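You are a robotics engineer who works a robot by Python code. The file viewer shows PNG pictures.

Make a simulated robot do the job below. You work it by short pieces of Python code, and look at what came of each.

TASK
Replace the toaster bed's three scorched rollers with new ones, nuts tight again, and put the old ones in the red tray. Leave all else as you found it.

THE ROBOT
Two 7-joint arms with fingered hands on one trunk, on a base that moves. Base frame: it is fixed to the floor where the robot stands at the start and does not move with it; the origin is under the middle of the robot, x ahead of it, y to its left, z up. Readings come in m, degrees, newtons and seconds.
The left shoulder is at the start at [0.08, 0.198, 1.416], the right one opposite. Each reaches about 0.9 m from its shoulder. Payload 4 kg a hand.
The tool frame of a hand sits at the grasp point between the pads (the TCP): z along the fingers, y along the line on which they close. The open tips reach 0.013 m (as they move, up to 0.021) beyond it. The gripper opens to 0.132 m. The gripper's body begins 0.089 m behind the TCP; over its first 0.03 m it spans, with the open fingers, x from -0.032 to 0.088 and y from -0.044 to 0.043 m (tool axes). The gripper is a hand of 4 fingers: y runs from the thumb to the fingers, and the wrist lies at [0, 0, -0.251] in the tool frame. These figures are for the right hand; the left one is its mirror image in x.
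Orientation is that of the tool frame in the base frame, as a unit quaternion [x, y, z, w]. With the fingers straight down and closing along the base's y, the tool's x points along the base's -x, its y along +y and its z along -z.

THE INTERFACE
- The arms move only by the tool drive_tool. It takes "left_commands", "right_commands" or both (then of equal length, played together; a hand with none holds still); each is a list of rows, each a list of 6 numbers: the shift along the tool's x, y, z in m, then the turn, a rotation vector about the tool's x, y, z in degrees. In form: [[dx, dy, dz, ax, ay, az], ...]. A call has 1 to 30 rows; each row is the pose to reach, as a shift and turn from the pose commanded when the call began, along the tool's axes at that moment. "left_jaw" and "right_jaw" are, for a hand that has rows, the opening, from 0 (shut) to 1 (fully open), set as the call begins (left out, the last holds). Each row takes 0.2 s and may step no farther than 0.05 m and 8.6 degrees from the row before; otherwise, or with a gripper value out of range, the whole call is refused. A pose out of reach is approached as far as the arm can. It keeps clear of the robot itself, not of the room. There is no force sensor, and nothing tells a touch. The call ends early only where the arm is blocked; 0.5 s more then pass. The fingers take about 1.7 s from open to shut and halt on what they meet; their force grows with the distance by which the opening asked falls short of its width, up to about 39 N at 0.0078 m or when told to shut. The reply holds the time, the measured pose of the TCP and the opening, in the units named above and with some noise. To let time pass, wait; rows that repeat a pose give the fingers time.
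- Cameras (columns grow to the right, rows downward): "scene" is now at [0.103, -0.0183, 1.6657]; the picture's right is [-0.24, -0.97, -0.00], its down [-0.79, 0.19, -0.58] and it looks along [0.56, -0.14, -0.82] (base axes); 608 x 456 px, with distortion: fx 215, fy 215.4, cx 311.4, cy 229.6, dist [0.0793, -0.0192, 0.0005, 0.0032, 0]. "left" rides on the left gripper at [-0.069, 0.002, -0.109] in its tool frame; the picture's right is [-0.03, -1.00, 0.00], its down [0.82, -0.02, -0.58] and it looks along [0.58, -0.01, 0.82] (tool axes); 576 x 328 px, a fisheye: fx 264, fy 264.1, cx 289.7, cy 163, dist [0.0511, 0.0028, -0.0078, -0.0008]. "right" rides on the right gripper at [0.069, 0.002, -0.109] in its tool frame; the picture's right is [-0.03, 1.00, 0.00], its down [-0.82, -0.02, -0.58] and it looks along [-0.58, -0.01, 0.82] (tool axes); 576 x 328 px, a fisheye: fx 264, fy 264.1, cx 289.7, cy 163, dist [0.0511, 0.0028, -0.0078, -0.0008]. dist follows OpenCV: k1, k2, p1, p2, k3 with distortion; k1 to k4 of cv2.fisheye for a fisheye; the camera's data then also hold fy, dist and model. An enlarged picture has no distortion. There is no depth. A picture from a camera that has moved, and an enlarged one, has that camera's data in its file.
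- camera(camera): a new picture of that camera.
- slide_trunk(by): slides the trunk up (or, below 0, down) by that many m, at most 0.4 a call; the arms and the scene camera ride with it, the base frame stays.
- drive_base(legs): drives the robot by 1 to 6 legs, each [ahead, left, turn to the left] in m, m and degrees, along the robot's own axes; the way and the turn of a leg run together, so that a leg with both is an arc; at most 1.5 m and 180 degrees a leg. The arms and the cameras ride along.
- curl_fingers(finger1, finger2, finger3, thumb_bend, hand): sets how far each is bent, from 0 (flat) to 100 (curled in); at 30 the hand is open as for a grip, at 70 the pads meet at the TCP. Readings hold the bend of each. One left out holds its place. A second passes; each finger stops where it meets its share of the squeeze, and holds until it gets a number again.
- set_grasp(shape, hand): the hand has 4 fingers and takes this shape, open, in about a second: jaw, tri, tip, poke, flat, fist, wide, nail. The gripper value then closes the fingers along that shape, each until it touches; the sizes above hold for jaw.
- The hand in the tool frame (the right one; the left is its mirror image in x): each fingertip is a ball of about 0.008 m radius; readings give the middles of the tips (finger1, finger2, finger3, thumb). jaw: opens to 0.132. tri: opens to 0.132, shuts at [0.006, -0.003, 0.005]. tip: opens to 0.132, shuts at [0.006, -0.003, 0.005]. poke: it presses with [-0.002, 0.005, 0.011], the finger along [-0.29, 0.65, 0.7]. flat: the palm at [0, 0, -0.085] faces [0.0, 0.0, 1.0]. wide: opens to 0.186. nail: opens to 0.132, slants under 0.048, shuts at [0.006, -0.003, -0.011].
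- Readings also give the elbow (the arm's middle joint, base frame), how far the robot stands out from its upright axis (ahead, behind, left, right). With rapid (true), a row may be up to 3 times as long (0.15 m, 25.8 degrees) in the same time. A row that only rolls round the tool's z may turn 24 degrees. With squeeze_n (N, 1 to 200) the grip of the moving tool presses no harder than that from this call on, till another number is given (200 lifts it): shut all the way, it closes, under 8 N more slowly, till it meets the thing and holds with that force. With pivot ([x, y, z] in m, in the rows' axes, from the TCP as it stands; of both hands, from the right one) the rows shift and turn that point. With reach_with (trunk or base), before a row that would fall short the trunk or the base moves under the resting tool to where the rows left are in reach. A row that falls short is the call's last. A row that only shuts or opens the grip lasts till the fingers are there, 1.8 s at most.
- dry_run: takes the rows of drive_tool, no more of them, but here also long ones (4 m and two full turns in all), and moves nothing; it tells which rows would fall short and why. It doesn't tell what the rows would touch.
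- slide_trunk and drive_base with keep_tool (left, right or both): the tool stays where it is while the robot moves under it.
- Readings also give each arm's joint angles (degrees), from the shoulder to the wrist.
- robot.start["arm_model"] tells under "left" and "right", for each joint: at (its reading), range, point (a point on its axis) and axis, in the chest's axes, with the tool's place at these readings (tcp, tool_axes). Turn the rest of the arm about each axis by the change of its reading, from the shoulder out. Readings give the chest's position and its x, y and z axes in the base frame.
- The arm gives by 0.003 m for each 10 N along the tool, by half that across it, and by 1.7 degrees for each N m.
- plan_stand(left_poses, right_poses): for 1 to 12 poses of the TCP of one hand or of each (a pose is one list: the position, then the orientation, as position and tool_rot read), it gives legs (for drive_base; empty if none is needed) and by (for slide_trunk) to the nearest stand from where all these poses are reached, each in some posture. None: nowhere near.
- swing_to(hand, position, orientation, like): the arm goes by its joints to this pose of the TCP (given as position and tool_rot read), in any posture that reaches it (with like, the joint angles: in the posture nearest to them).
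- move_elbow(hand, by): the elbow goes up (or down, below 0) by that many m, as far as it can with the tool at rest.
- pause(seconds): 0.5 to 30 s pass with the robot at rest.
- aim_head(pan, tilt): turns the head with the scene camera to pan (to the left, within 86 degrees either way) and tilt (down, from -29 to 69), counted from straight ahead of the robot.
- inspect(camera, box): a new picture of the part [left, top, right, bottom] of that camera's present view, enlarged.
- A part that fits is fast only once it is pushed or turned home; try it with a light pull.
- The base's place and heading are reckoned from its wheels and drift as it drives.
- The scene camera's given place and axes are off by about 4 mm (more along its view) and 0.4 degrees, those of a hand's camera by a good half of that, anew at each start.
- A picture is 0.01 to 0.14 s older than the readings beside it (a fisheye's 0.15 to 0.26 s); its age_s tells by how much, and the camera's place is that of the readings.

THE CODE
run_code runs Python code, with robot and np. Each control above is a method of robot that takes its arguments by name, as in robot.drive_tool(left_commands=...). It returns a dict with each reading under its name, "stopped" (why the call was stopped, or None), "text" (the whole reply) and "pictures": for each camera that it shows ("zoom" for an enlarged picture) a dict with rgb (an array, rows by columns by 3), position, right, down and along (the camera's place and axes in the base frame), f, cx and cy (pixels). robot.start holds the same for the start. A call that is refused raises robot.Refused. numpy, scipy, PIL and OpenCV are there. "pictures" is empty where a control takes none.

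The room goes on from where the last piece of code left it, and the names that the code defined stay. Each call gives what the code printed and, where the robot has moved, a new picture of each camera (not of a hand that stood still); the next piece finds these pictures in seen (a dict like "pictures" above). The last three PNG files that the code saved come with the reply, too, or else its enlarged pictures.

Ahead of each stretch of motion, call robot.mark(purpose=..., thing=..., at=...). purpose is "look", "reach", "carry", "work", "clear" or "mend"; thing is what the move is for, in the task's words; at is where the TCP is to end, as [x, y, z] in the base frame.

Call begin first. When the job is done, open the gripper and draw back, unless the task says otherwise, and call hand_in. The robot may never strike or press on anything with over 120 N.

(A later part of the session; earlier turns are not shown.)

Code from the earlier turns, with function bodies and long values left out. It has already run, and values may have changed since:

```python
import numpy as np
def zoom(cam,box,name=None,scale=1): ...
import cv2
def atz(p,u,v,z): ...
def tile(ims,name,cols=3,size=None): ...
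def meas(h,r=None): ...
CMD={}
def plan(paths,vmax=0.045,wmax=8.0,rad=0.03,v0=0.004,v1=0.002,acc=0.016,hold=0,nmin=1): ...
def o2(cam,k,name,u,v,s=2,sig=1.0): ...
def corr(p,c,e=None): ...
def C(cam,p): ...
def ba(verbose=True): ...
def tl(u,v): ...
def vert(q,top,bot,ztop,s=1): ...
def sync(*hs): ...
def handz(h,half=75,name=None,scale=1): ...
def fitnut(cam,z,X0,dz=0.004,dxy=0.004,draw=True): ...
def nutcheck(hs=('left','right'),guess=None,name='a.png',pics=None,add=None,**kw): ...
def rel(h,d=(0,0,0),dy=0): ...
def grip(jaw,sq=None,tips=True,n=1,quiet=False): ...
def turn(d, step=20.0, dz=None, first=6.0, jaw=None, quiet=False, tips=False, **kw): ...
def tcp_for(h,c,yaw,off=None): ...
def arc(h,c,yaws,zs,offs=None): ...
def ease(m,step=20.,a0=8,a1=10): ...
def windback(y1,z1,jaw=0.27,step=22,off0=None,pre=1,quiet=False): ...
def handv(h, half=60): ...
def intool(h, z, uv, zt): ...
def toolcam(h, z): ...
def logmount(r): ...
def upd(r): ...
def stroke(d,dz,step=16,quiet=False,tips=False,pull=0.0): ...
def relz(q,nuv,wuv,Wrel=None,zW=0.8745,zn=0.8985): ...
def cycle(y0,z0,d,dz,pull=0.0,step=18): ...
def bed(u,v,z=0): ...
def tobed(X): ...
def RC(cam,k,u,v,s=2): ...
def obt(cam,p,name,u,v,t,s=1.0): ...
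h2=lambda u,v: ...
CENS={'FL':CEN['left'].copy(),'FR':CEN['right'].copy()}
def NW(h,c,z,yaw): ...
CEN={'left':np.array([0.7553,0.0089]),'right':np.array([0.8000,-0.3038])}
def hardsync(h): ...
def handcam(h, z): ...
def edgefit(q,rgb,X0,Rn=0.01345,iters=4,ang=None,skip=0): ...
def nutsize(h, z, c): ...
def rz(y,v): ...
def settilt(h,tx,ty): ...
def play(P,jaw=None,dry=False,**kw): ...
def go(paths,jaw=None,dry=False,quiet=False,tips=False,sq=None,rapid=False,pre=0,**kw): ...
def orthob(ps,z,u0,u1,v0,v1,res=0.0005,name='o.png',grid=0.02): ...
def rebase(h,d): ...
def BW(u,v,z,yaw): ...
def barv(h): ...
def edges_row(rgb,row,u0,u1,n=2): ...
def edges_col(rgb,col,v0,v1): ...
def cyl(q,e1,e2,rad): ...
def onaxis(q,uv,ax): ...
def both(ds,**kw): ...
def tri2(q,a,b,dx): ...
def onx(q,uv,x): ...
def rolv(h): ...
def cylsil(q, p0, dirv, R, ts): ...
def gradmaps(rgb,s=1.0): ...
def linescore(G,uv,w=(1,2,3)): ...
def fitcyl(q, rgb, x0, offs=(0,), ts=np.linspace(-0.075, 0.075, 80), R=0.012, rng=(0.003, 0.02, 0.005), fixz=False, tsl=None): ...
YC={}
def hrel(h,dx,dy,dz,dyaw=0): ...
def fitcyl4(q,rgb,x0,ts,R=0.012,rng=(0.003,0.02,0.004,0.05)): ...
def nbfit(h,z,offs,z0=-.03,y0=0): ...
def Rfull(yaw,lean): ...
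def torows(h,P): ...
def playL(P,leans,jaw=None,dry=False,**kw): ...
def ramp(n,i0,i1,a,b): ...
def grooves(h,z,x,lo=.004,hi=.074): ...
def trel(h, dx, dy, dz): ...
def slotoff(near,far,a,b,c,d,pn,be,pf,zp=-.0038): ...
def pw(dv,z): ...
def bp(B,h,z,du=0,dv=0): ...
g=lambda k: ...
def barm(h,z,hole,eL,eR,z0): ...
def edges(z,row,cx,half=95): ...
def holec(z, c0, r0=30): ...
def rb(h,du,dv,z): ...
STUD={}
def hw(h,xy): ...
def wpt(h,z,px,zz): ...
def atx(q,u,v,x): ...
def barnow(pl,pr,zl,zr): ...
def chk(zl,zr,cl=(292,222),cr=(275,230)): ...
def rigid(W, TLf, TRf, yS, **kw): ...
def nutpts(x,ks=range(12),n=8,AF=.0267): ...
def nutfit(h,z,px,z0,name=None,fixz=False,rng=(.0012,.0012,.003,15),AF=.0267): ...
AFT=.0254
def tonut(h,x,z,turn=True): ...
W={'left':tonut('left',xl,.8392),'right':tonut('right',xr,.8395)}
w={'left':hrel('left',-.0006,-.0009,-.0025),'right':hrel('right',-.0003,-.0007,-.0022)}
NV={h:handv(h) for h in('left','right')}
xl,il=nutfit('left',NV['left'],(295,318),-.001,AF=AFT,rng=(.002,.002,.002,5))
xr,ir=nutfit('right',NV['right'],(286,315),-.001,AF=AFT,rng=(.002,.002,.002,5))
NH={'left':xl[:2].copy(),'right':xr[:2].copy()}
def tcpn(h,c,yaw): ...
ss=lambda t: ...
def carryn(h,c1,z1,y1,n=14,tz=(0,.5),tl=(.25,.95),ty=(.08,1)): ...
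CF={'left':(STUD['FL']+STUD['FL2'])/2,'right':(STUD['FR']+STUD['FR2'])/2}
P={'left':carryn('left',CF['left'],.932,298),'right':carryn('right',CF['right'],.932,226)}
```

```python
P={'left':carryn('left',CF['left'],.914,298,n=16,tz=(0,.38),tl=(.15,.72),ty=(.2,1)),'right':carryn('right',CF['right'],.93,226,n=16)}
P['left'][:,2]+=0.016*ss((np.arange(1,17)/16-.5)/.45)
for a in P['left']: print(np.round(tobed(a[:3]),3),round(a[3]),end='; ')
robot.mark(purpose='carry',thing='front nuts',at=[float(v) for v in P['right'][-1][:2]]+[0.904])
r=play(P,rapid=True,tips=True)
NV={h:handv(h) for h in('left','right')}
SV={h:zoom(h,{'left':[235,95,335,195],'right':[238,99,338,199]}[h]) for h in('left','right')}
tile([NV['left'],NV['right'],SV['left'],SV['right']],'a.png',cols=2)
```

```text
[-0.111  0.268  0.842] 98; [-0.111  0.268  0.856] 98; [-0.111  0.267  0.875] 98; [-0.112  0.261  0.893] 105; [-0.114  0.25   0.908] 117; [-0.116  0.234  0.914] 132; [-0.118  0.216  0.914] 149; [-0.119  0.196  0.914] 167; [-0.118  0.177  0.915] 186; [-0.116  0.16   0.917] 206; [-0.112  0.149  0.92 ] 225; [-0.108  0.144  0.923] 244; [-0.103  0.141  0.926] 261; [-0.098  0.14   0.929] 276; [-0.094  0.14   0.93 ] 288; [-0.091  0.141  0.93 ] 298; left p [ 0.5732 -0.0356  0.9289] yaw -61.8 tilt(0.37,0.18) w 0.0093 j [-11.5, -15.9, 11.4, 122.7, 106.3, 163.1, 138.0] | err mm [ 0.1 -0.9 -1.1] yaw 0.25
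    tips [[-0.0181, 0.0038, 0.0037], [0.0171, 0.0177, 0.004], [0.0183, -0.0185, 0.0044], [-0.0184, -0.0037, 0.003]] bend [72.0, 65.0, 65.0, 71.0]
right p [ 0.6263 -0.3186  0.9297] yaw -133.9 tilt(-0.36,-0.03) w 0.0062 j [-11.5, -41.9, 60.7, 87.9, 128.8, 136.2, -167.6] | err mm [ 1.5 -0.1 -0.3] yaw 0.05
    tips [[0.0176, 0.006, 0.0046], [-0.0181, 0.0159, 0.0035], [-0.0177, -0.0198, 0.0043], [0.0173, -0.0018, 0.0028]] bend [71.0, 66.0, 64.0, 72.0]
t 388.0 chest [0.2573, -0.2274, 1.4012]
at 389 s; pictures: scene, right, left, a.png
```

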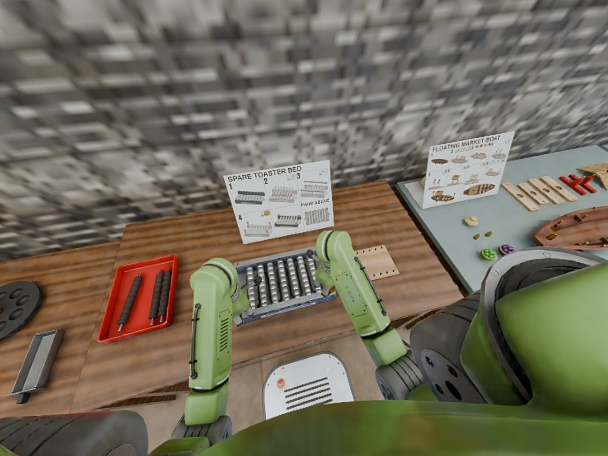

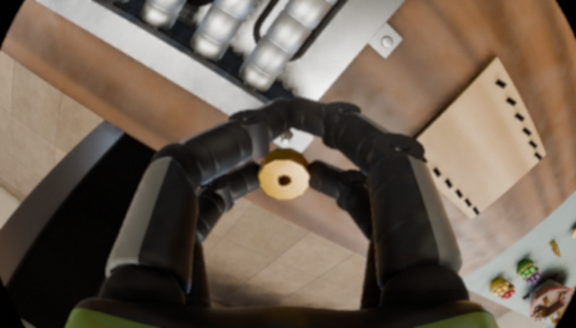

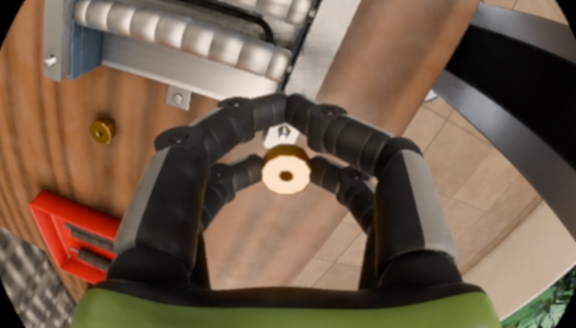

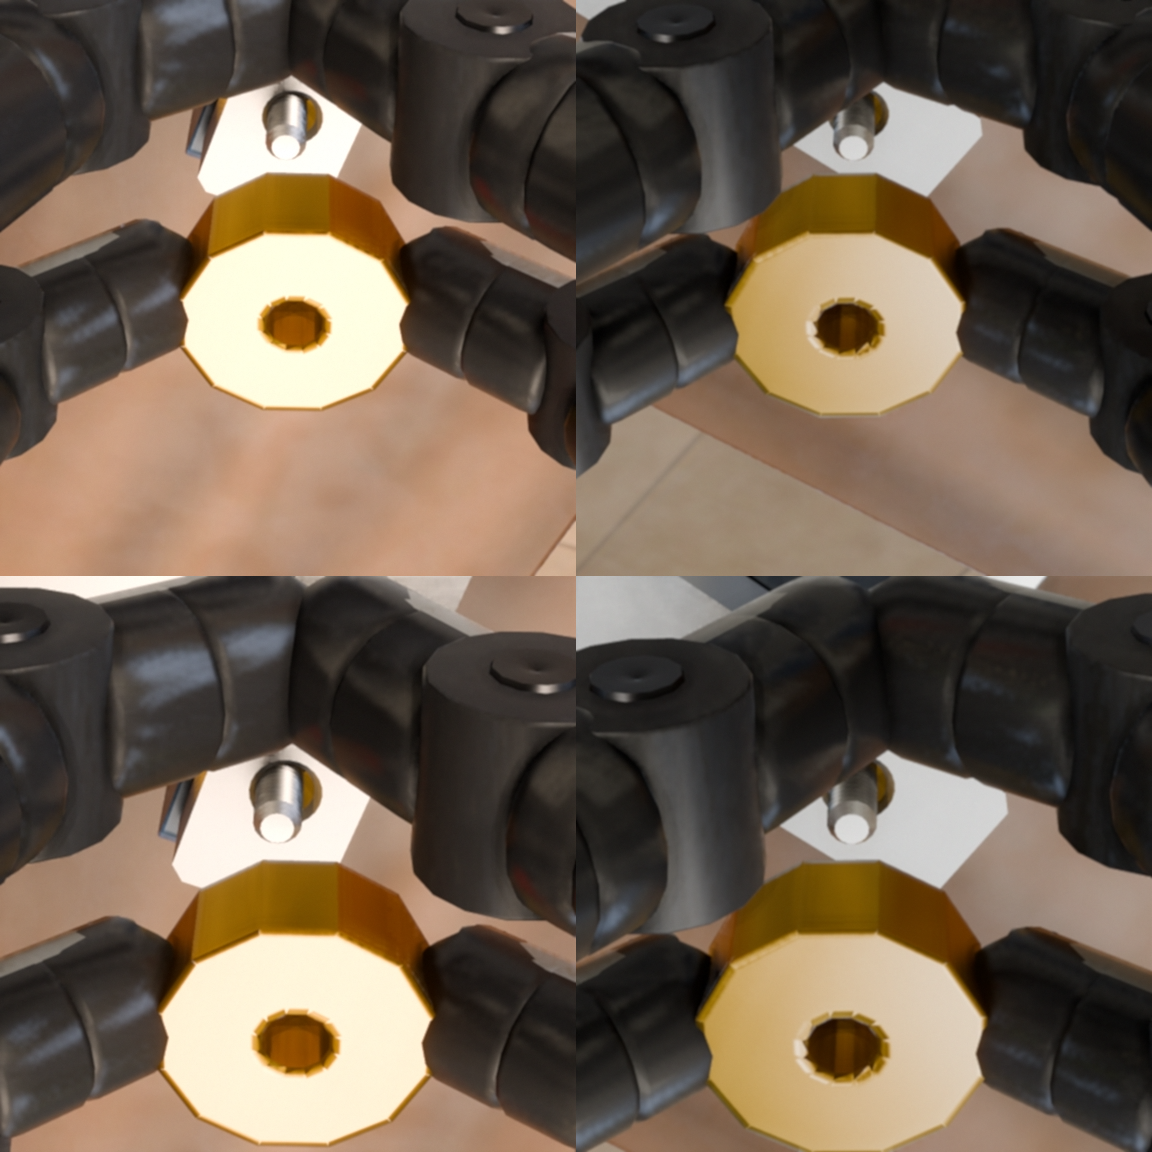

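```python
xl,il=nutfit('left',NV['left'],(295,324),-.001,AF=AFT,rng=(.001,.001,.002,5));xr,ir=nutfit('right',NV['right'],(271,327),.001,AF=AFT,rng=(.001,.001,.002,5))
def bardepth(h,z,eA,eB,z0):
    q=handcam(h,z)
    for it in range(4):
        a0,a1=[atz(q,*p,z0) for p in eA];b=atz(q,*eB,z0);t=(a1-a0)/np.linalg.norm(a1-a0);w=np.linalg.norm(np.cross(b-a0,t));z0=q['position'][2]+(z0-q['position'][2])*0.020/w
    return z0
print('bar top',bardepth('left',SV['left'],((207,197),(173,290)),(358,245),-.05)*1000, bardepth('right',SV['right'],((205,245),(270,284)),(400,203),-.05)*1000)
for h,p in(('left',(277,251)),('right',(276,251))):
    q=handcam(h,SV[h])
    for zz in(-.039,-.041,-.043): print(h,np.round(atz(q,*p,zz)*1000,1))
tile([cv2.resize(SV[h]['rgb'][150:330,150:450],None,fx=2.9,fy=2.9,interpolation=cv2.INTER_CUBIC) for h in SV],'a.png')
```

```text
left nut xyz mm [-19.    0.5  -0.3] flats -0.0 deg score 5.9
right nut xyz mm [15.6 -2.3  4.6] flats -0.7 deg score 4.3
bar top -51.59628112845917 -61.572580872065146
left [-17.2   3.2 -39. ]
left [-18.3   3.2 -41. ]
left [-19.4   3.2 -43. ]
right [ 18.2  -1.7 -39. ]
right [ 19.3  -1.7 -41. ]
right [ 20.5  -1.8 -43. ]
at 389 s; pictures: a.png
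```

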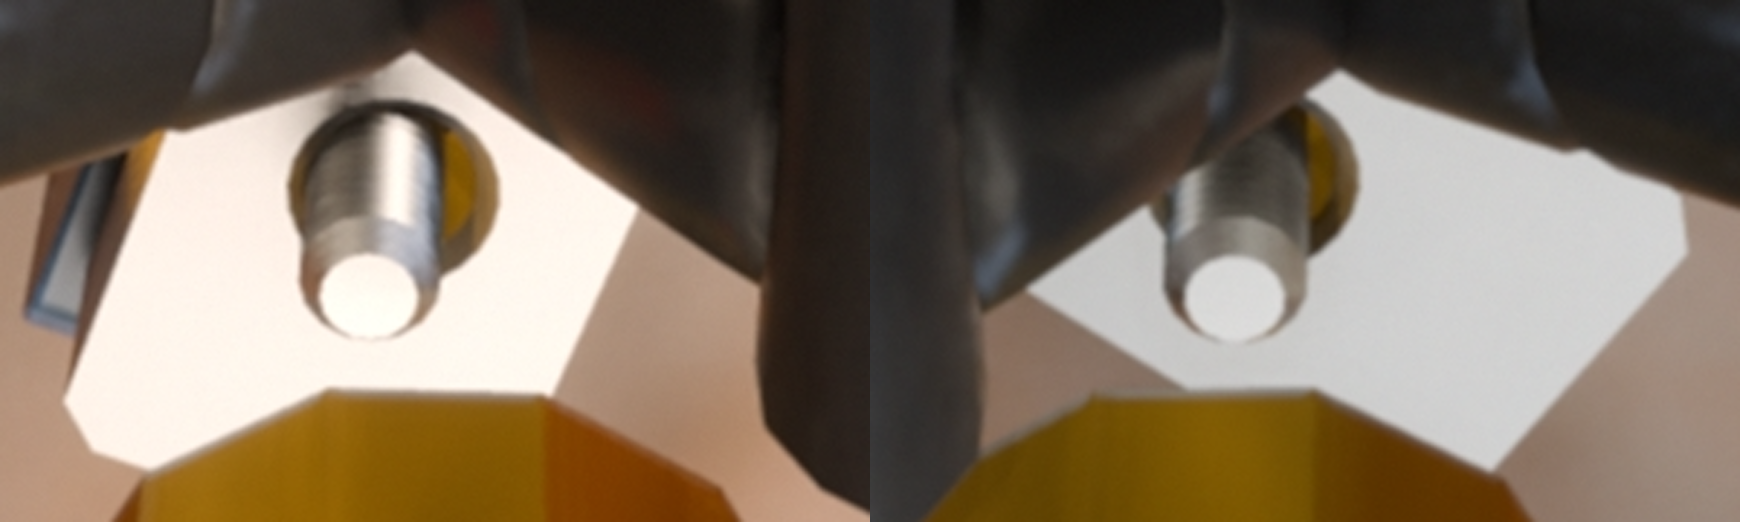

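```python
NH={'left':np.array([-.0184,-.0003]),'right':np.array([.0179,-.0019])}
dd={'left':(.0004,.0026),'right':(.0009,.0004)}
zc={'left':.9012,'right':.9003}
r=go({h:[hrel(h,*dd[h],-.012),hrel(h,*dd[h],zc[h]-CMD[h]['p'][2])] for h in dd},vmax=.008,rad=.006,tips=True)
for h in dd: CEN[h]=hw(h,NH[h])
print(CEN,CENS)
NV={h:handv(h) for h in('left','right')}
xl,il=nutfit('left',NV['left'],(295,324),-.001,AF=AFT,rng=(.001,.001,.002,5));xr,ir=nutfit('right',NV['right'],(271,327),.001,AF=AFT,rng=(.001,.001,.002,5))
tile([NV['left'],NV['right']],'a.png')
```

```text
left p [ 0.5748 -0.0356  0.9003] yaw -61.8 tilt(0.31,0.08) w 0.0093 j [-11.3, -12.0, 1.8, 123.3, 119.4, 148.3, 150.8] | err mm [-0.8 -1.8 -0.9] yaw 0.15
    tips [[-0.0181, 0.0038, 0.0037], [0.0171, 0.0177, 0.004], [0.0183, -0.0185, 0.0044], [-0.0184, -0.0037, 0.003]] bend [72.0, 65.0, 65.0, 71.0]
right p [ 0.6248 -0.321   0.9018] yaw -134.1 tilt(-0.47,-0.07) w 0.0062 j [-11.3, -39.5, 54.9, 87.5, 133.2, 129.8, -163.4] | err mm [ 0.3 -1.6  1.5] yaw -0.10
    tips [[0.0176, 0.006, 0.0046], [-0.0181, 0.0159, 0.0035], [-0.0177, -0.0198, 0.0043], [0.0173, -0.0018, 0.0028]] bend [71.0, 66.0, 64.0, 72.0]
t 391.8 chest [0.2572, -0.2271, 1.4012]
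{'left': array([ 0.5667, -0.0177]), 'right': array([ 0.6107, -0.3309])} {'FL': array([ 0.5675, -0.0184]), 'FR': array([ 0.6121, -0.3311]), 'BL': array([0.7569, 0.0071]), 'BR': array([ 0.7996, -0.3013])}
left nut xyz mm [-18.5   0.4   0.5] flats -0.3 deg score 5.7
right nut xyz mm [15.8 -2.3  4.4] flats -1.0 deg score 4.2
at 392 s; pictures: scene, right, left, a.png
```

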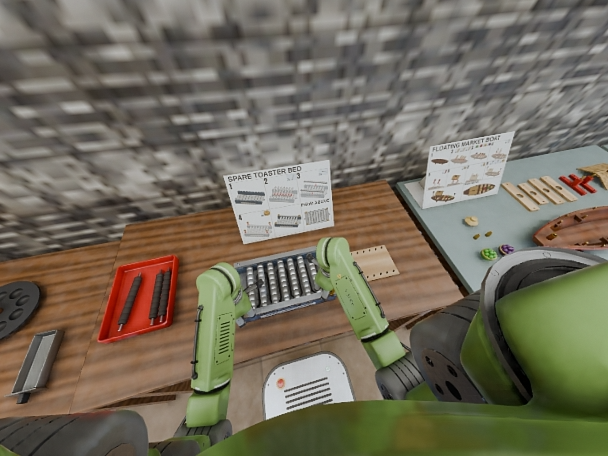

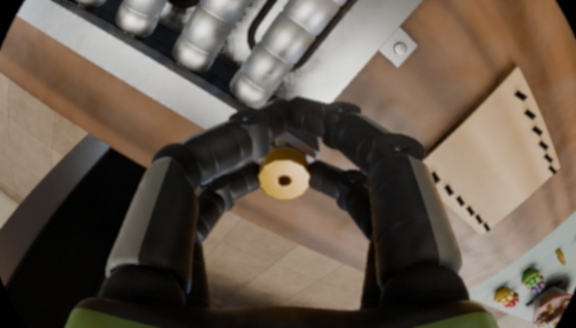

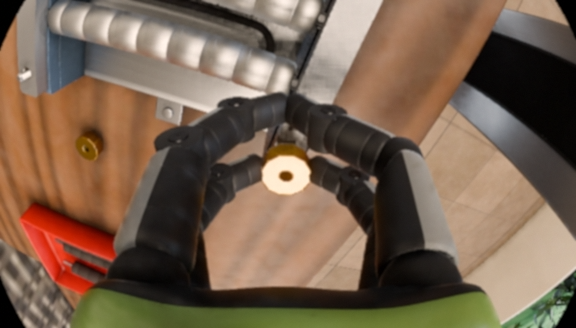

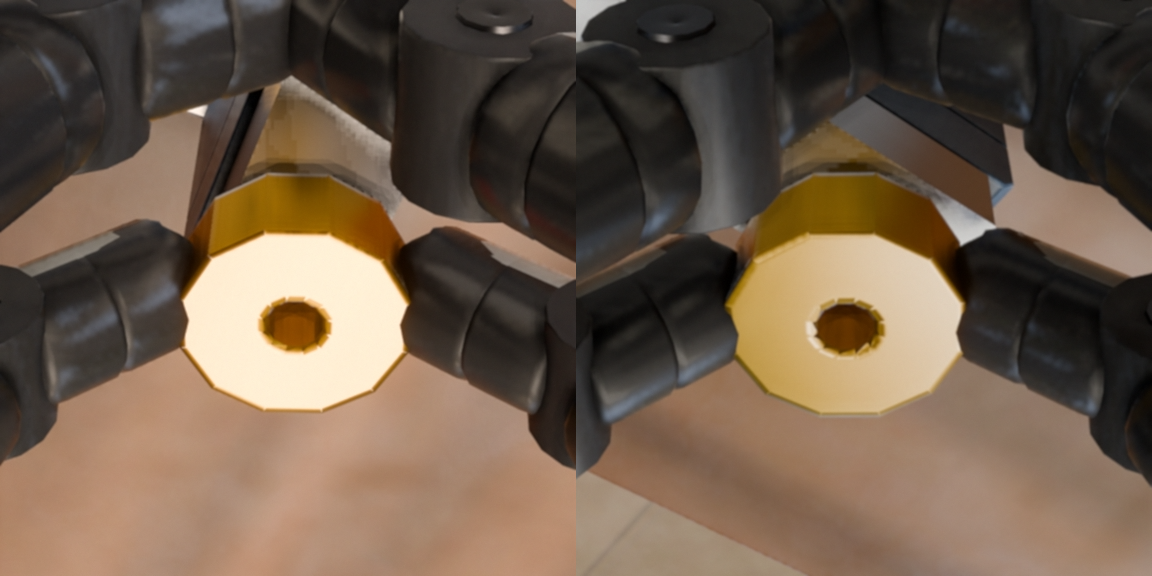

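```python
def arcn(h,yaws,zs,nh=None):
    zs=np.broadcast_to(zs,len(yaws));nh=np.broadcast_to(NH[h] if nh is None else nh,(len(yaws),2))
    return np.array([list(np.array(CEN[h][:2])-np.array(rz(y,n_)[:2]))+[z,y] for y,z,n_ in zip(yaws,zs,nh)])
def turn(d,dz,step=16,pre=0,jaw=None,tips=False,quiet=False,front=False):
    m=max(abs(x) for x in d.values());f=np.r_[np.zeros(pre),ease(m,step)];fz=np.clip(f*4,0,1)*.6+.4*f if front else f
    return play({h:arcn(h,CMD[h]['yaw']+d[h]*f,CMD[h]['p'][2]+dz[h]*fz) for h in d},jaw,rapid=True,tips=tips,quiet=quiet)
robot.mark(purpose='work',thing='screw on the front nuts',at=[float(v) for v in tcpn('right',CEN['right'],-90)]+[0.899])
r=turn({'left':-316,'right':-316},{'left':-.0026,'right':-.0016},tips=True,front=True)
NV0={h:handv(h) for h in('left','right')}
r=go({h:[rel(h,(0,0,.0055))] for h in('left','right')},hold=1)
NV={h:handv(h) for h in('left','right')}
tile([NV0['left'],NV0['right'],NV['left'],NV['right']],'a.png',cols=2)
```

```text
left p [ 0.5848 -0.0245  0.8995] yaw -18.2 tilt(0.15,0.21) w 0.0097 j [-8.8, -32.3, 40.9, 97.9, 129.6, 134.9, -157.8] | err mm [ 0.5 -1.4  0.9] yaw -0.19
    tips [[-0.0181, 0.0038, 0.0037], [0.0171, 0.0177, 0.004], [0.0183, -0.0185, 0.0044], [-0.0184, -0.0037, 0.003]] bend [72.0, 65.0, 65.0, 71.0]
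right p [ 0.6141 -0.3136  0.8998] yaw -90.0 tilt(-0.32,0.00) w 0.0062 j [-13.6, -17.4, 13.0, 116.4, 120.7, 147.0, 142.5] | err mm [ 1.5 -0.6  1.1] yaw 0.00
    tips [[0.0176, 0.006, 0.0046], [-0.0181, 0.0159, 0.0035], [-0.0178, -0.0183, 0.0038], [0.0173, -0.0018, 0.0028]] bend [71.0, 66.0, 64.0, 72.0]
t 396.7 chest [0.2583, -0.2272, 1.4006]
left p [ 0.5842 -0.0247  0.9008] yaw -18.1 tilt(0.23,-0.04) w 0.0096 j [-8.6, -32.9, 41.3, 98.5, 129.5, 135.4, -158.1] | err mm [-0.1 -1.6 -3.3] yaw -0.06
right p [ 0.6132 -0.3133  0.8997] yaw -90.1 tilt(-0.24,0.24) w 0.0062 j [-13.5, -18.0, 13.2, 117.1, 120.7, 147.3, 142.2] | err mm [ 0.6 -0.3 -4.5] yaw -0.08
t 397.6 chest [0.2611, -0.2284, 1.4001]
at 398 s; pictures: scene, right, left, a.png
```

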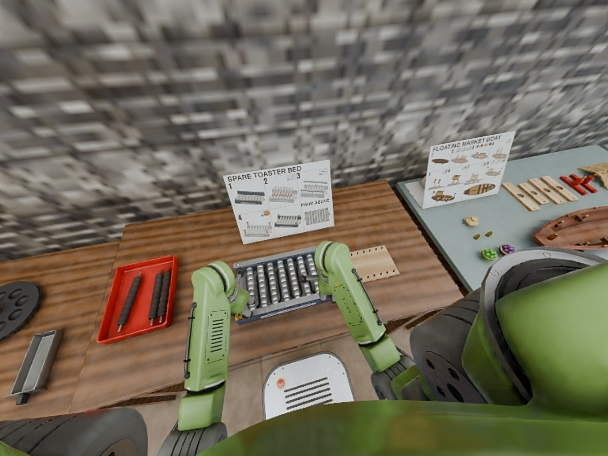

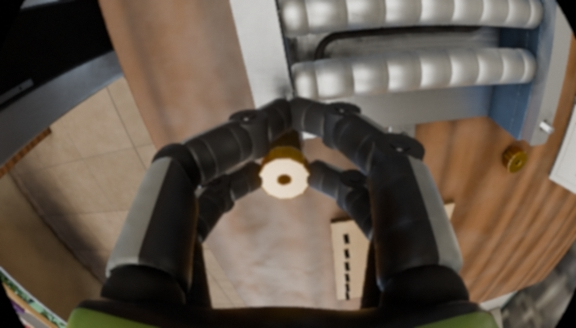

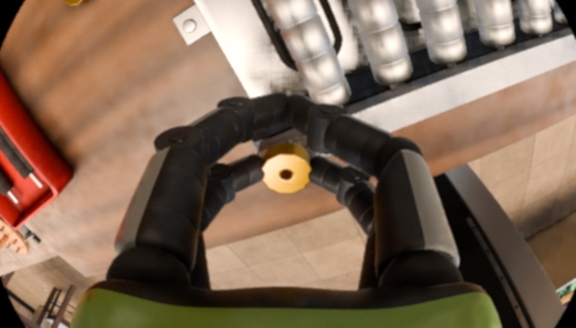

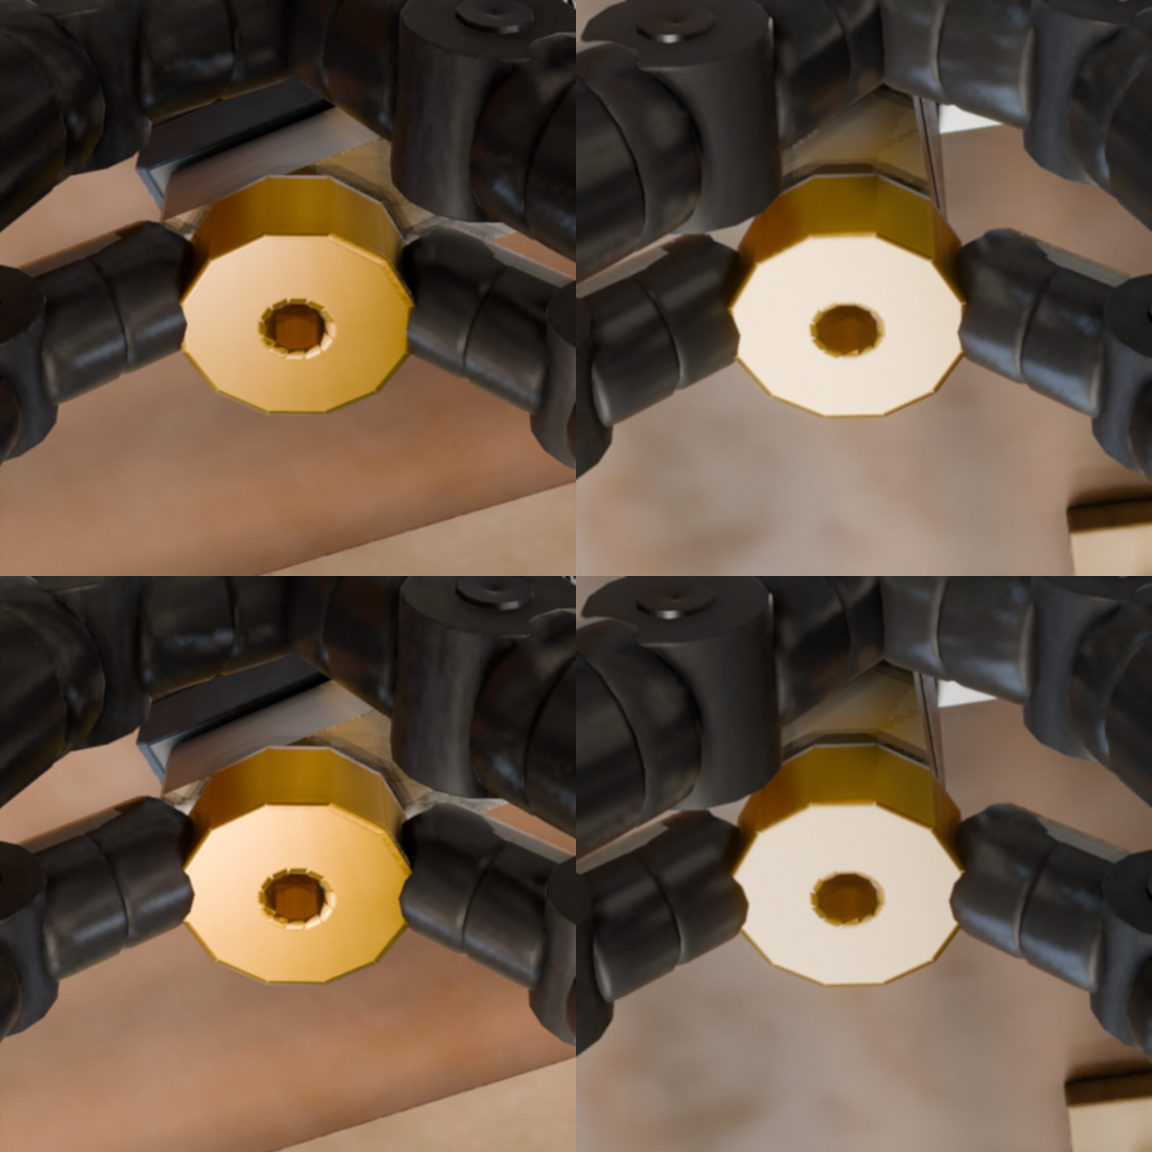

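```python
NH0={'left':np.array([-.018,0.]),'right':np.array([.018,0.])}
def back(y1,z1,jaw=.27,step=24,pre=2,quiet=False):
    m=max(abs(y1[h]-CMD[h]['yaw']) for h in y1);f=np.r_[np.zeros(pre),ease(m,step,10,10)];P={}
    g_=np.clip((np.arange(len(f))+1)/(pre+2),0,1)
    for h in y1:
        y0=CMD[h]['yaw'];z0=CMD[h]['p'][2]
        n0=np.array(rz(-y0,np.array(CEN[h][:2])-CMD[h]['p'][:2])[:2])
        P[h]=arcn(h,y0+(y1[h]-y0)*f,z0+(z1[h]-z0)*g_,n0+(NH0[h]-n0)*g_[:,None]);NH[h]=NH0[h].copy()
    return play(P,{h:jaw for h in y1},rapid=True,quiet=quiet)
Y0={h:CMD[h]['yaw']+300 for h in CEN};print(Y0)
r=back(Y0,{'left':.9000,'right':.8995})
def nutsee(hs=('left','right'),name='a.png',z0=-.001):
    o={};ims=[]
    for h in hs:
        z=handv(h);o[h],im=nutfit(h,z,{'left':(295,318),'right':(286,318)}[h],z0,AF=AFT,rng=(.003,.003,.002,15));ims.append(im)
    tile(ims,name);return o
o=nutsee()
```

```text
{'left': 282.0, 'right': 210.0}
left p [ 0.57   -0.0368  0.9   ] yaw -77.8 tilt(-0.02,0.16) w 0.0342 j [-11.6, -14.0, 4.2, 122.8, 119.2, 148.5, 135.0] | err mm [-0.5 -1.5  0. ] yaw 0.18
right p [ 0.6252 -0.3225  0.9002] yaw -149.9 tilt(-0.06,0.22) w 0.0344 j [-10.7, -40.0, 55.6, 87.1, 134.2, 128.5, -147.3] | err mm [-1.  -0.6  0.7] yaw 0.13
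t 403.9 chest [0.2574, -0.2282, 1.4009]
left nut xyz mm [-16.5   1.6  -0.5] flats 0.4 deg score 5.3
right nut xyz mm [15.1  0.6  4.7] flats 0.3 deg score 4.2
at 404 s; pictures: scene, right, left, a.png
```

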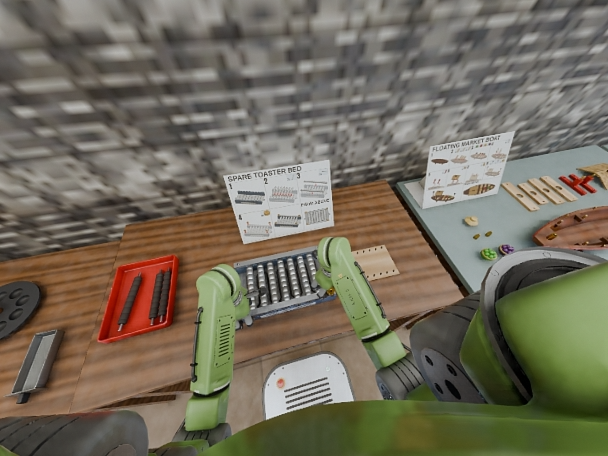

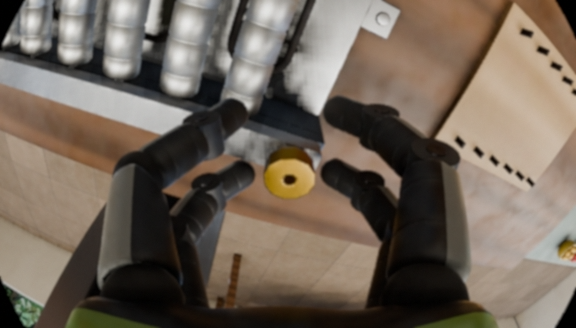

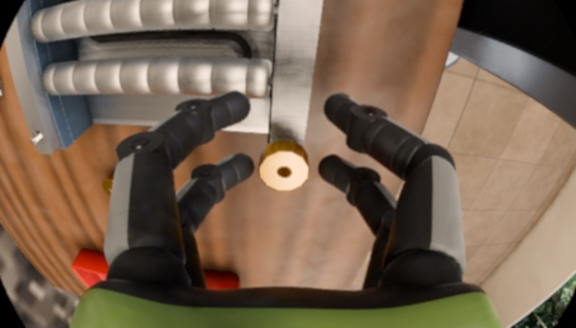

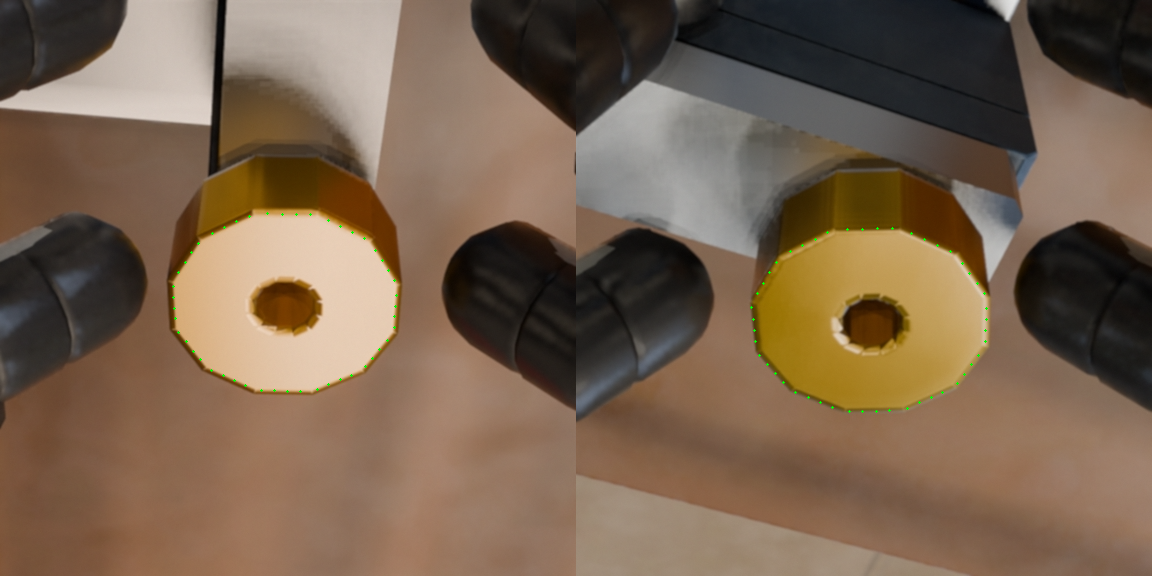

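```python
CEN['left']=CEN['left']+np.array(rz(CMD['left']['yaw'],(.0009,.0005))[:2]);CEN['right']=CEN['right']+np.array(rz(CMD['right']['yaw'],(.0003,.0005))[:2])
def strokeall(hs,d=-300,dz=-.0012,step=18): return turn({h:d for h in hs},{h:dz for h in hs},step=step,pre=2,jaw={h:0 for h in hs},tips=True)
HS=('left','right')
r=strokeall(HS);a1=[handv(h) for h in HS]
r=back(Y0,{'left':.8993,'right':.8989});a2=[handv(h) for h in HS]
r=strokeall(HS);a3=[handv(h) for h in HS]
tile(a1+a2+a3,'a.png',cols=2)
```

```text
left p [ 0.5842 -0.0246  0.8991] yaw -18.4 tilt(0.07,0.45) w 0.0058 j [-9.1, -32.0, 40.5, 98.1, 129.0, 135.3, -158.0] | err mm [-0.3 -0.5  0.3] yaw -0.42
    tips [[-0.0187, 0.0059, 0.0052], [0.0178, 0.0189, 0.0031], [0.018, -0.0165, 0.0042], [-0.0181, -0.0011, 0.003]] bend [71.0, 64.0, 65.0, 72.0]
right p [ 0.612  -0.3172  0.8979] yaw -90.2 tilt(-0.08,0.08) w 0.0052 j [-13.2, -19.5, 15.8, 115.2, 121.9, 145.3, 143.6] | err mm [ 1.4 -3.7 -0.4] yaw -0.16
    tips [[0.0182, 0.0057, 0.0039], [-0.0183, 0.0178, 0.0022], [-0.0179, -0.0175, 0.0037], [0.0182, -0.0017, 0.0043]] bend [71.0, 65.0, 65.0, 71.0]
t 408.4 chest [0.2584, -0.2292, 1.3991]
left p [ 0.5704 -0.0382  0.9   ] yaw -77.7 tilt(-0.02,0.16) w 0.0345 j [-11.8, -14.4, 5.4, 121.9, 119.6, 148.1, 135.8] | err mm [-0.7 -2.1  0.7] yaw 0.34
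right p [ 0.627  -0.3214  0.8977] yaw -150.0 tilt(-0.19,-0.17) w 0.0359 j [-11.2, -39.9, 55.6, 86.7, 133.6, 128.8, -147.1] | err mm [ 0.8  1.1 -1.2] yaw 0.02
t 412.8 chest [0.2581, -0.2277, 1.3995]
left p [ 0.585  -0.0261  0.8971] yaw -18.5 tilt(0.13,0.09) w 0.0048 j [-8.8, -35.8, 47.1, 93.6, 131.7, 131.8, -155.9] | err mm [ 0.5 -2.  -1. ] yaw -0.53
    tips [[-0.0178, 0.0074, 0.004], [0.0173, 0.0178, 0.0038], [0.0179, -0.0173, 0.0034], [-0.0176, -0.0008, 0.0043]] bend [71.0, 64.0, 65.0, 70.0]
right p [ 0.6104 -0.3162  0.8962] yaw -90.2 tilt(0.00,0.00) w 0.0065 j [-13.5, -17.8, 12.3, 117.2, 121.5, 145.7, 143.3] | err mm [-0.2 -2.7 -1.5] yaw -0.16
    tips [[0.018, 0.0056, 0.0044], [-0.0186, 0.0179, 0.0035], [-0.0185, -0.0175, 0.0032], [0.0184, -0.0023, 0.0031]] bend [71.0, 65.0, 65.0, 73.0]
t 422.3 chest [0.2585, -0.2295, 1.4002]
at 423 s; pictures: scene, right, left, a.png
```

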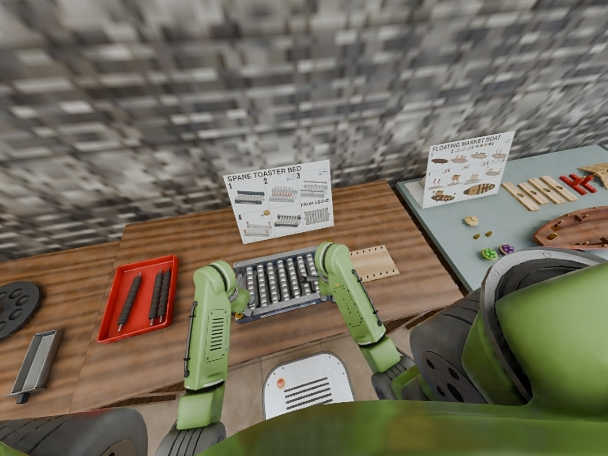

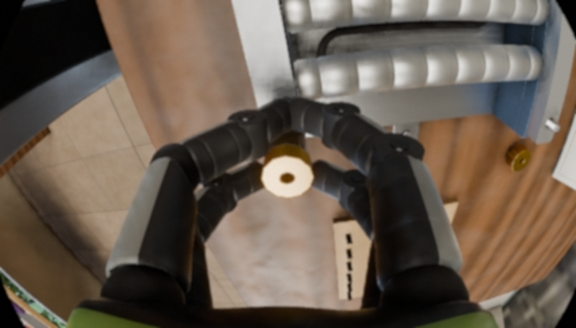

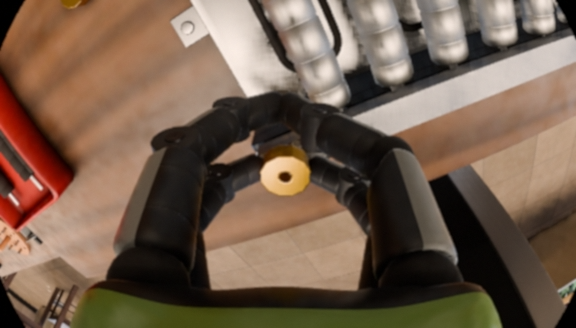

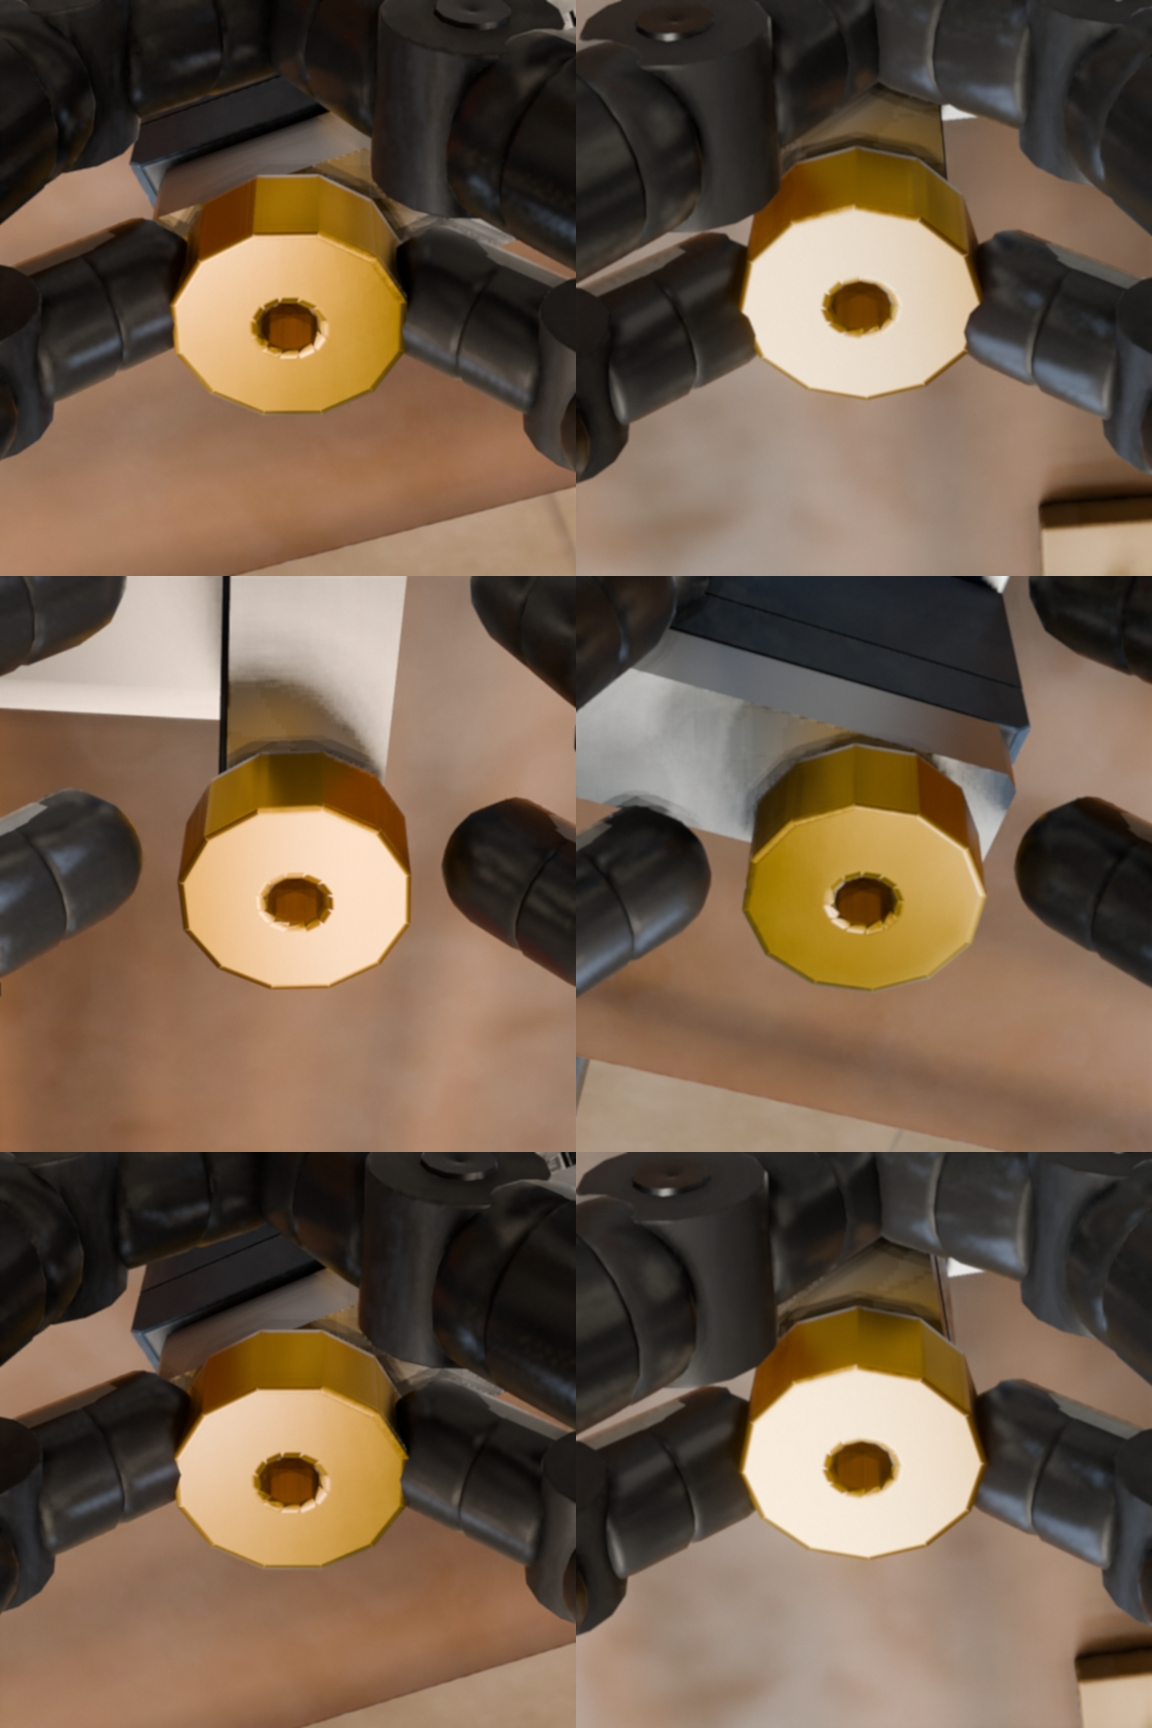

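```python
def flats(h,z,c=None):
    c=c or {'left':(292,320),'right':(288,316)}[h]
    x,im=nutfit(h,z,c,-.001,AF=AFT,rng=(.002,.002,.002,15));return x[3]
def nexty(h,a,top): 
    y=CMD[h]['yaw']+a;return y+30*np.floor((top-y)/30)
TOP={'left':300,'right':228}
fl={h:flats(h,z) for h,z in zip(HS,a3)}
Y0={h:nexty(h,fl[h],TOP[h]) for h in HS};print(Y0)
r=back(Y0,{'left':.8985,'right':.8980});a2=[handv(h) for h in HS]
r=strokeall(HS,dz=-.001);a3=[handv(h) for h in HS]
tile(a2+a3,'a.png',cols=2)
```

```text
left nut xyz mm [-17.8   0.8   2. ] flats 1.6 deg score 4.5
right nut xyz mm [15.  -0.3  3.4] flats -13.8 deg score 5.6
{'left': np.float64(283.56885603832075), 'right': np.float64(226.19160721110188)}
left p [ 0.5709 -0.036   0.8982] yaw -75.9 tilt(0.23,0.11) w 0.0358 j [-11.5, -15.7, 7.6, 120.5, 120.2, 147.3, 137.8] | err mm [-0.7  0.  -0.3] yaw 0.49
right p [ 0.6238 -0.3197  0.8979] yaw -133.6 tilt(0.15,-0.06) w 0.0352 j [-12.0, -41.2, 56.9, 86.3, 134.5, 127.4, -161.7] | err mm [ 0.7 -1.2 -0.1] yaw 0.22
t 429.1 chest [0.258, -0.2274, 1.4006]
left p [ 0.5842 -0.0229  0.898 ] yaw -16.3 tilt(0.13,0.10) w 0.0085 j [-8.6, -36.9, 49.2, 92.3, 131.7, 131.8, -154.1] | err mm [-0.5  0.7  0.5] yaw 0.11
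    tips [[-0.0181, 0.0046, 0.0027], [0.0179, 0.0169, 0.0039], [0.0175, -0.018, 0.0034], [-0.0186, -0.0042, 0.0025]] bend [72.0, 65.0, 64.0, 72.0]
right p [ 0.6065 -0.3143  0.8969] yaw -74.0 tilt(-0.32,-0.05) w 0.0051 j [-13.8, -19.4, 14.4, 116.9, 121.1, 146.5, 126.9] | err mm [ 0.9 -0.1 -0.1] yaw -0.18
    tips [[0.0181, 0.0063, 0.0053], [-0.0182, 0.0183, 0.0037], [-0.0179, -0.0171, 0.0038], [0.018, -0.002, 0.0042]] bend [71.0, 64.0, 65.0, 71.0]
t 438.5 chest [0.2578, -0.2278, 1.3966]
at 439 s; pictures: scene, right, left, a.png
```

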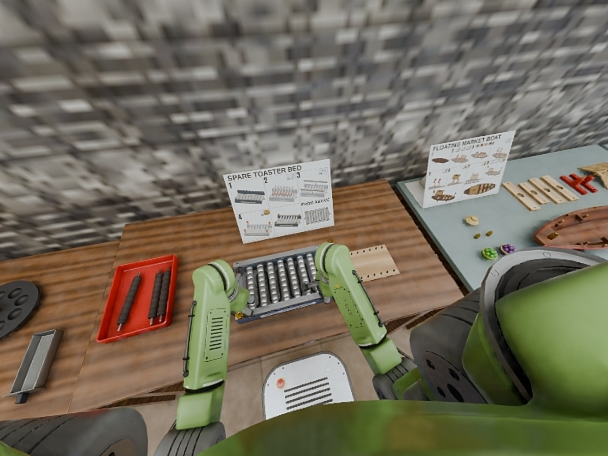

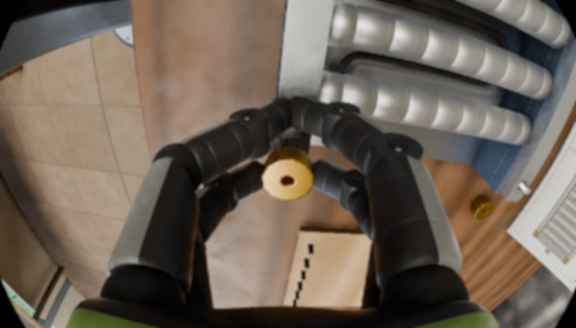

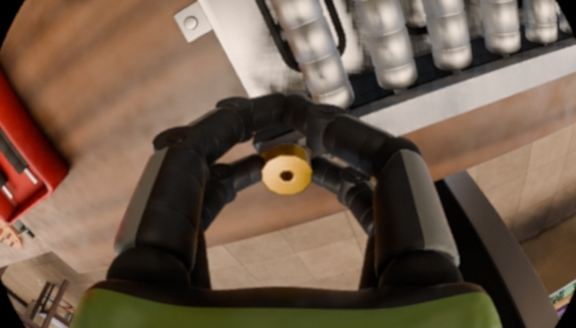

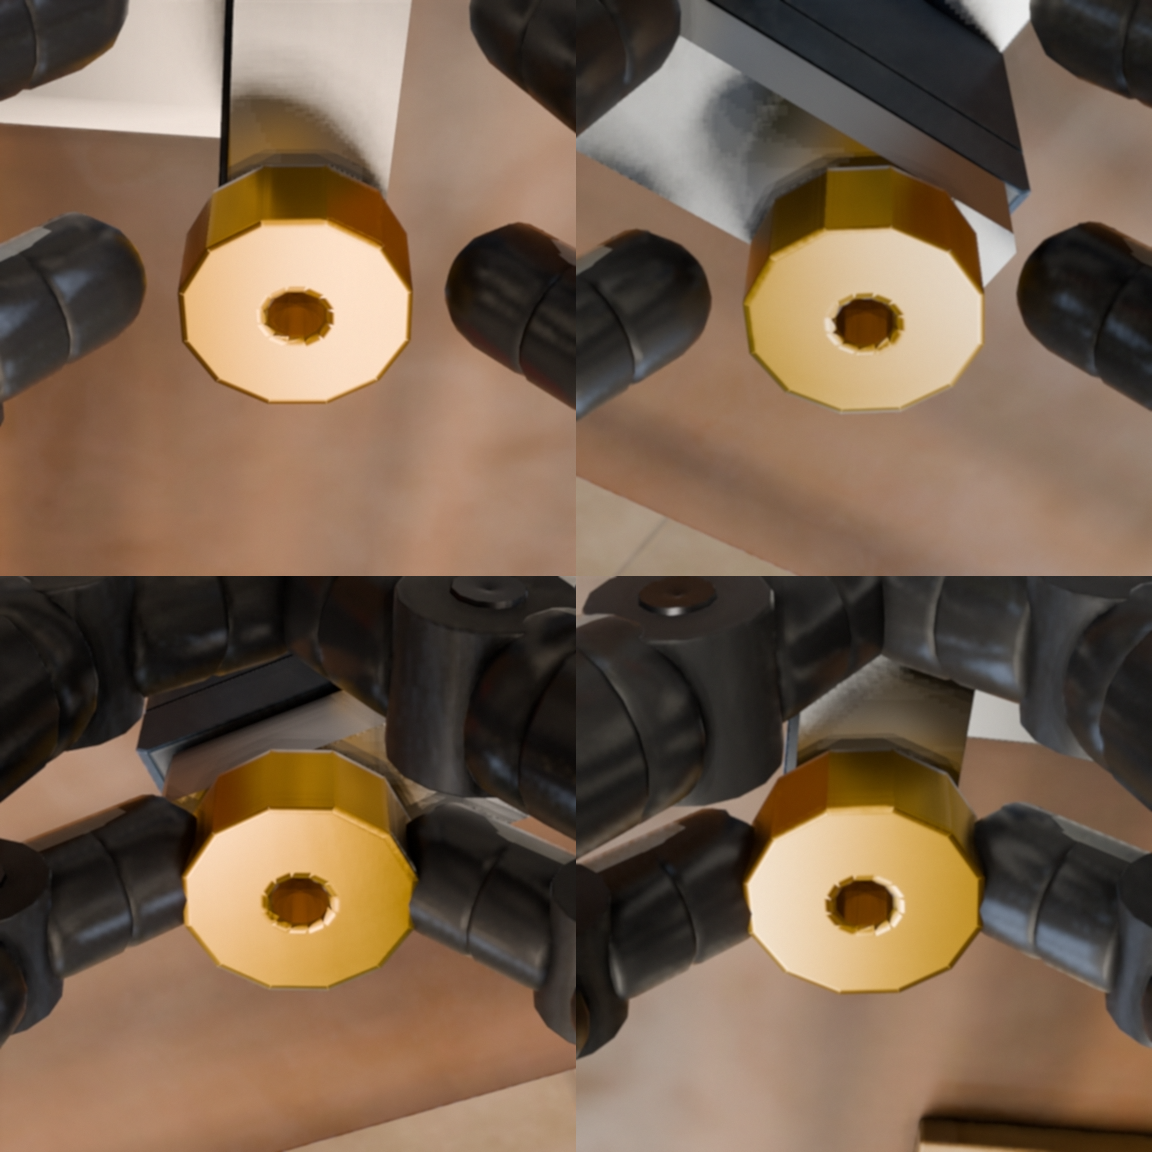

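```python
def turn(d,dz,step=16,pre=0,jaw=None,tips=False,quiet=False,front=False):
    m=max(abs(x) for x in d.values());f=np.r_[np.zeros(pre),ease(m,step)];fz=np.clip(f*4,0,1)*.6+.4*f if front else f
    zp=np.r_[np.arange(1,pre+1),np.full(len(f)-pre,pre)]*-.0001
    return play({h:arcn(h,CMD[h]['yaw']+d[h]*f,CMD[h]['p'][2]+dz[h]*fz+zp) for h in d},jaw,rapid=True,tips=tips,quiet=quiet)
Y0={'left':CMD['left']['yaw']+300,'right':CMD['right']['yaw']+300}
r=back(Y0,{'left':.8981,'right':.8976});a2=[handv(h) for h in HS]
r=turn({h:-120 for h in HS},{h:-.0002 for h in HS},pre=3,jaw={h:0 for h in HS},tips=True);a3=[handv(h) for h in HS]
tile(a2+a3,'a.png',cols=2)
fl={h:flats(h,z) for h,z in zip(HS,a3)}
```

```text
left p [ 0.5712 -0.0369  0.8969] yaw -76.4 tilt(0.18,-0.14) w 0.0349 j [-11.4, -15.8, 8.0, 120.6, 120.1, 147.9, 137.0] | err mm [-0.4 -0.9 -1.2] yaw 0.08
right p [ 0.6229 -0.3196  0.8985] yaw -133.7 tilt(-0.15,0.06) w 0.0357 j [-11.8, -41.9, 58.1, 85.8, 134.5, 127.6, -161.9] | err mm [-0.2 -1.1  0.9] yaw 0.07
t 445.4 chest [0.2571, -0.2295, 1.3973]
left p [ 0.5478 -0.0132  0.8966] yaw 163.7 tilt(0.18,-0.37) w 0.0049 j [-6.1, -28.8, 23.4, 115.0, 125.7, 140.9, 17.1] | err mm [-2.3  0.2 -1. ] yaw 0.11
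    tips [[-0.0178, 0.0066, 0.0053], [0.0178, 0.0173, 0.0043], [0.0185, -0.0172, 0.0044], [-0.0183, -0.0015, 0.0043]] bend [71.0, 65.0, 64.0, 70.0]
right p [ 0.6169 -0.3481  0.8964] yaw 105.7 tilt(0.39,0.14) w 0.0062 j [-6.2, -35.1, 40.9, 100.8, 129.8, 134.7, -51.6] | err mm [ 1.2  0.7 -0.7] yaw -0.50
    tips [[0.0179, 0.0055, 0.0042], [-0.0177, 0.0182, 0.0054], [-0.0186, -0.0182, 0.0039], [0.0184, -0.0035, 0.0029]] bend [71.0, 64.0, 65.0, 72.0]
t 453.0 chest [0.2566, -0.2279, 1.3968]
left nut xyz mm [-14.5   0.1   6.3] flats 0.4 deg score 4.8
right nut xyz mm [17.1 -0.1  1.9] flats 1.0 deg score 5.5
at 453 s; pictures: scene, right, left, a.png
```

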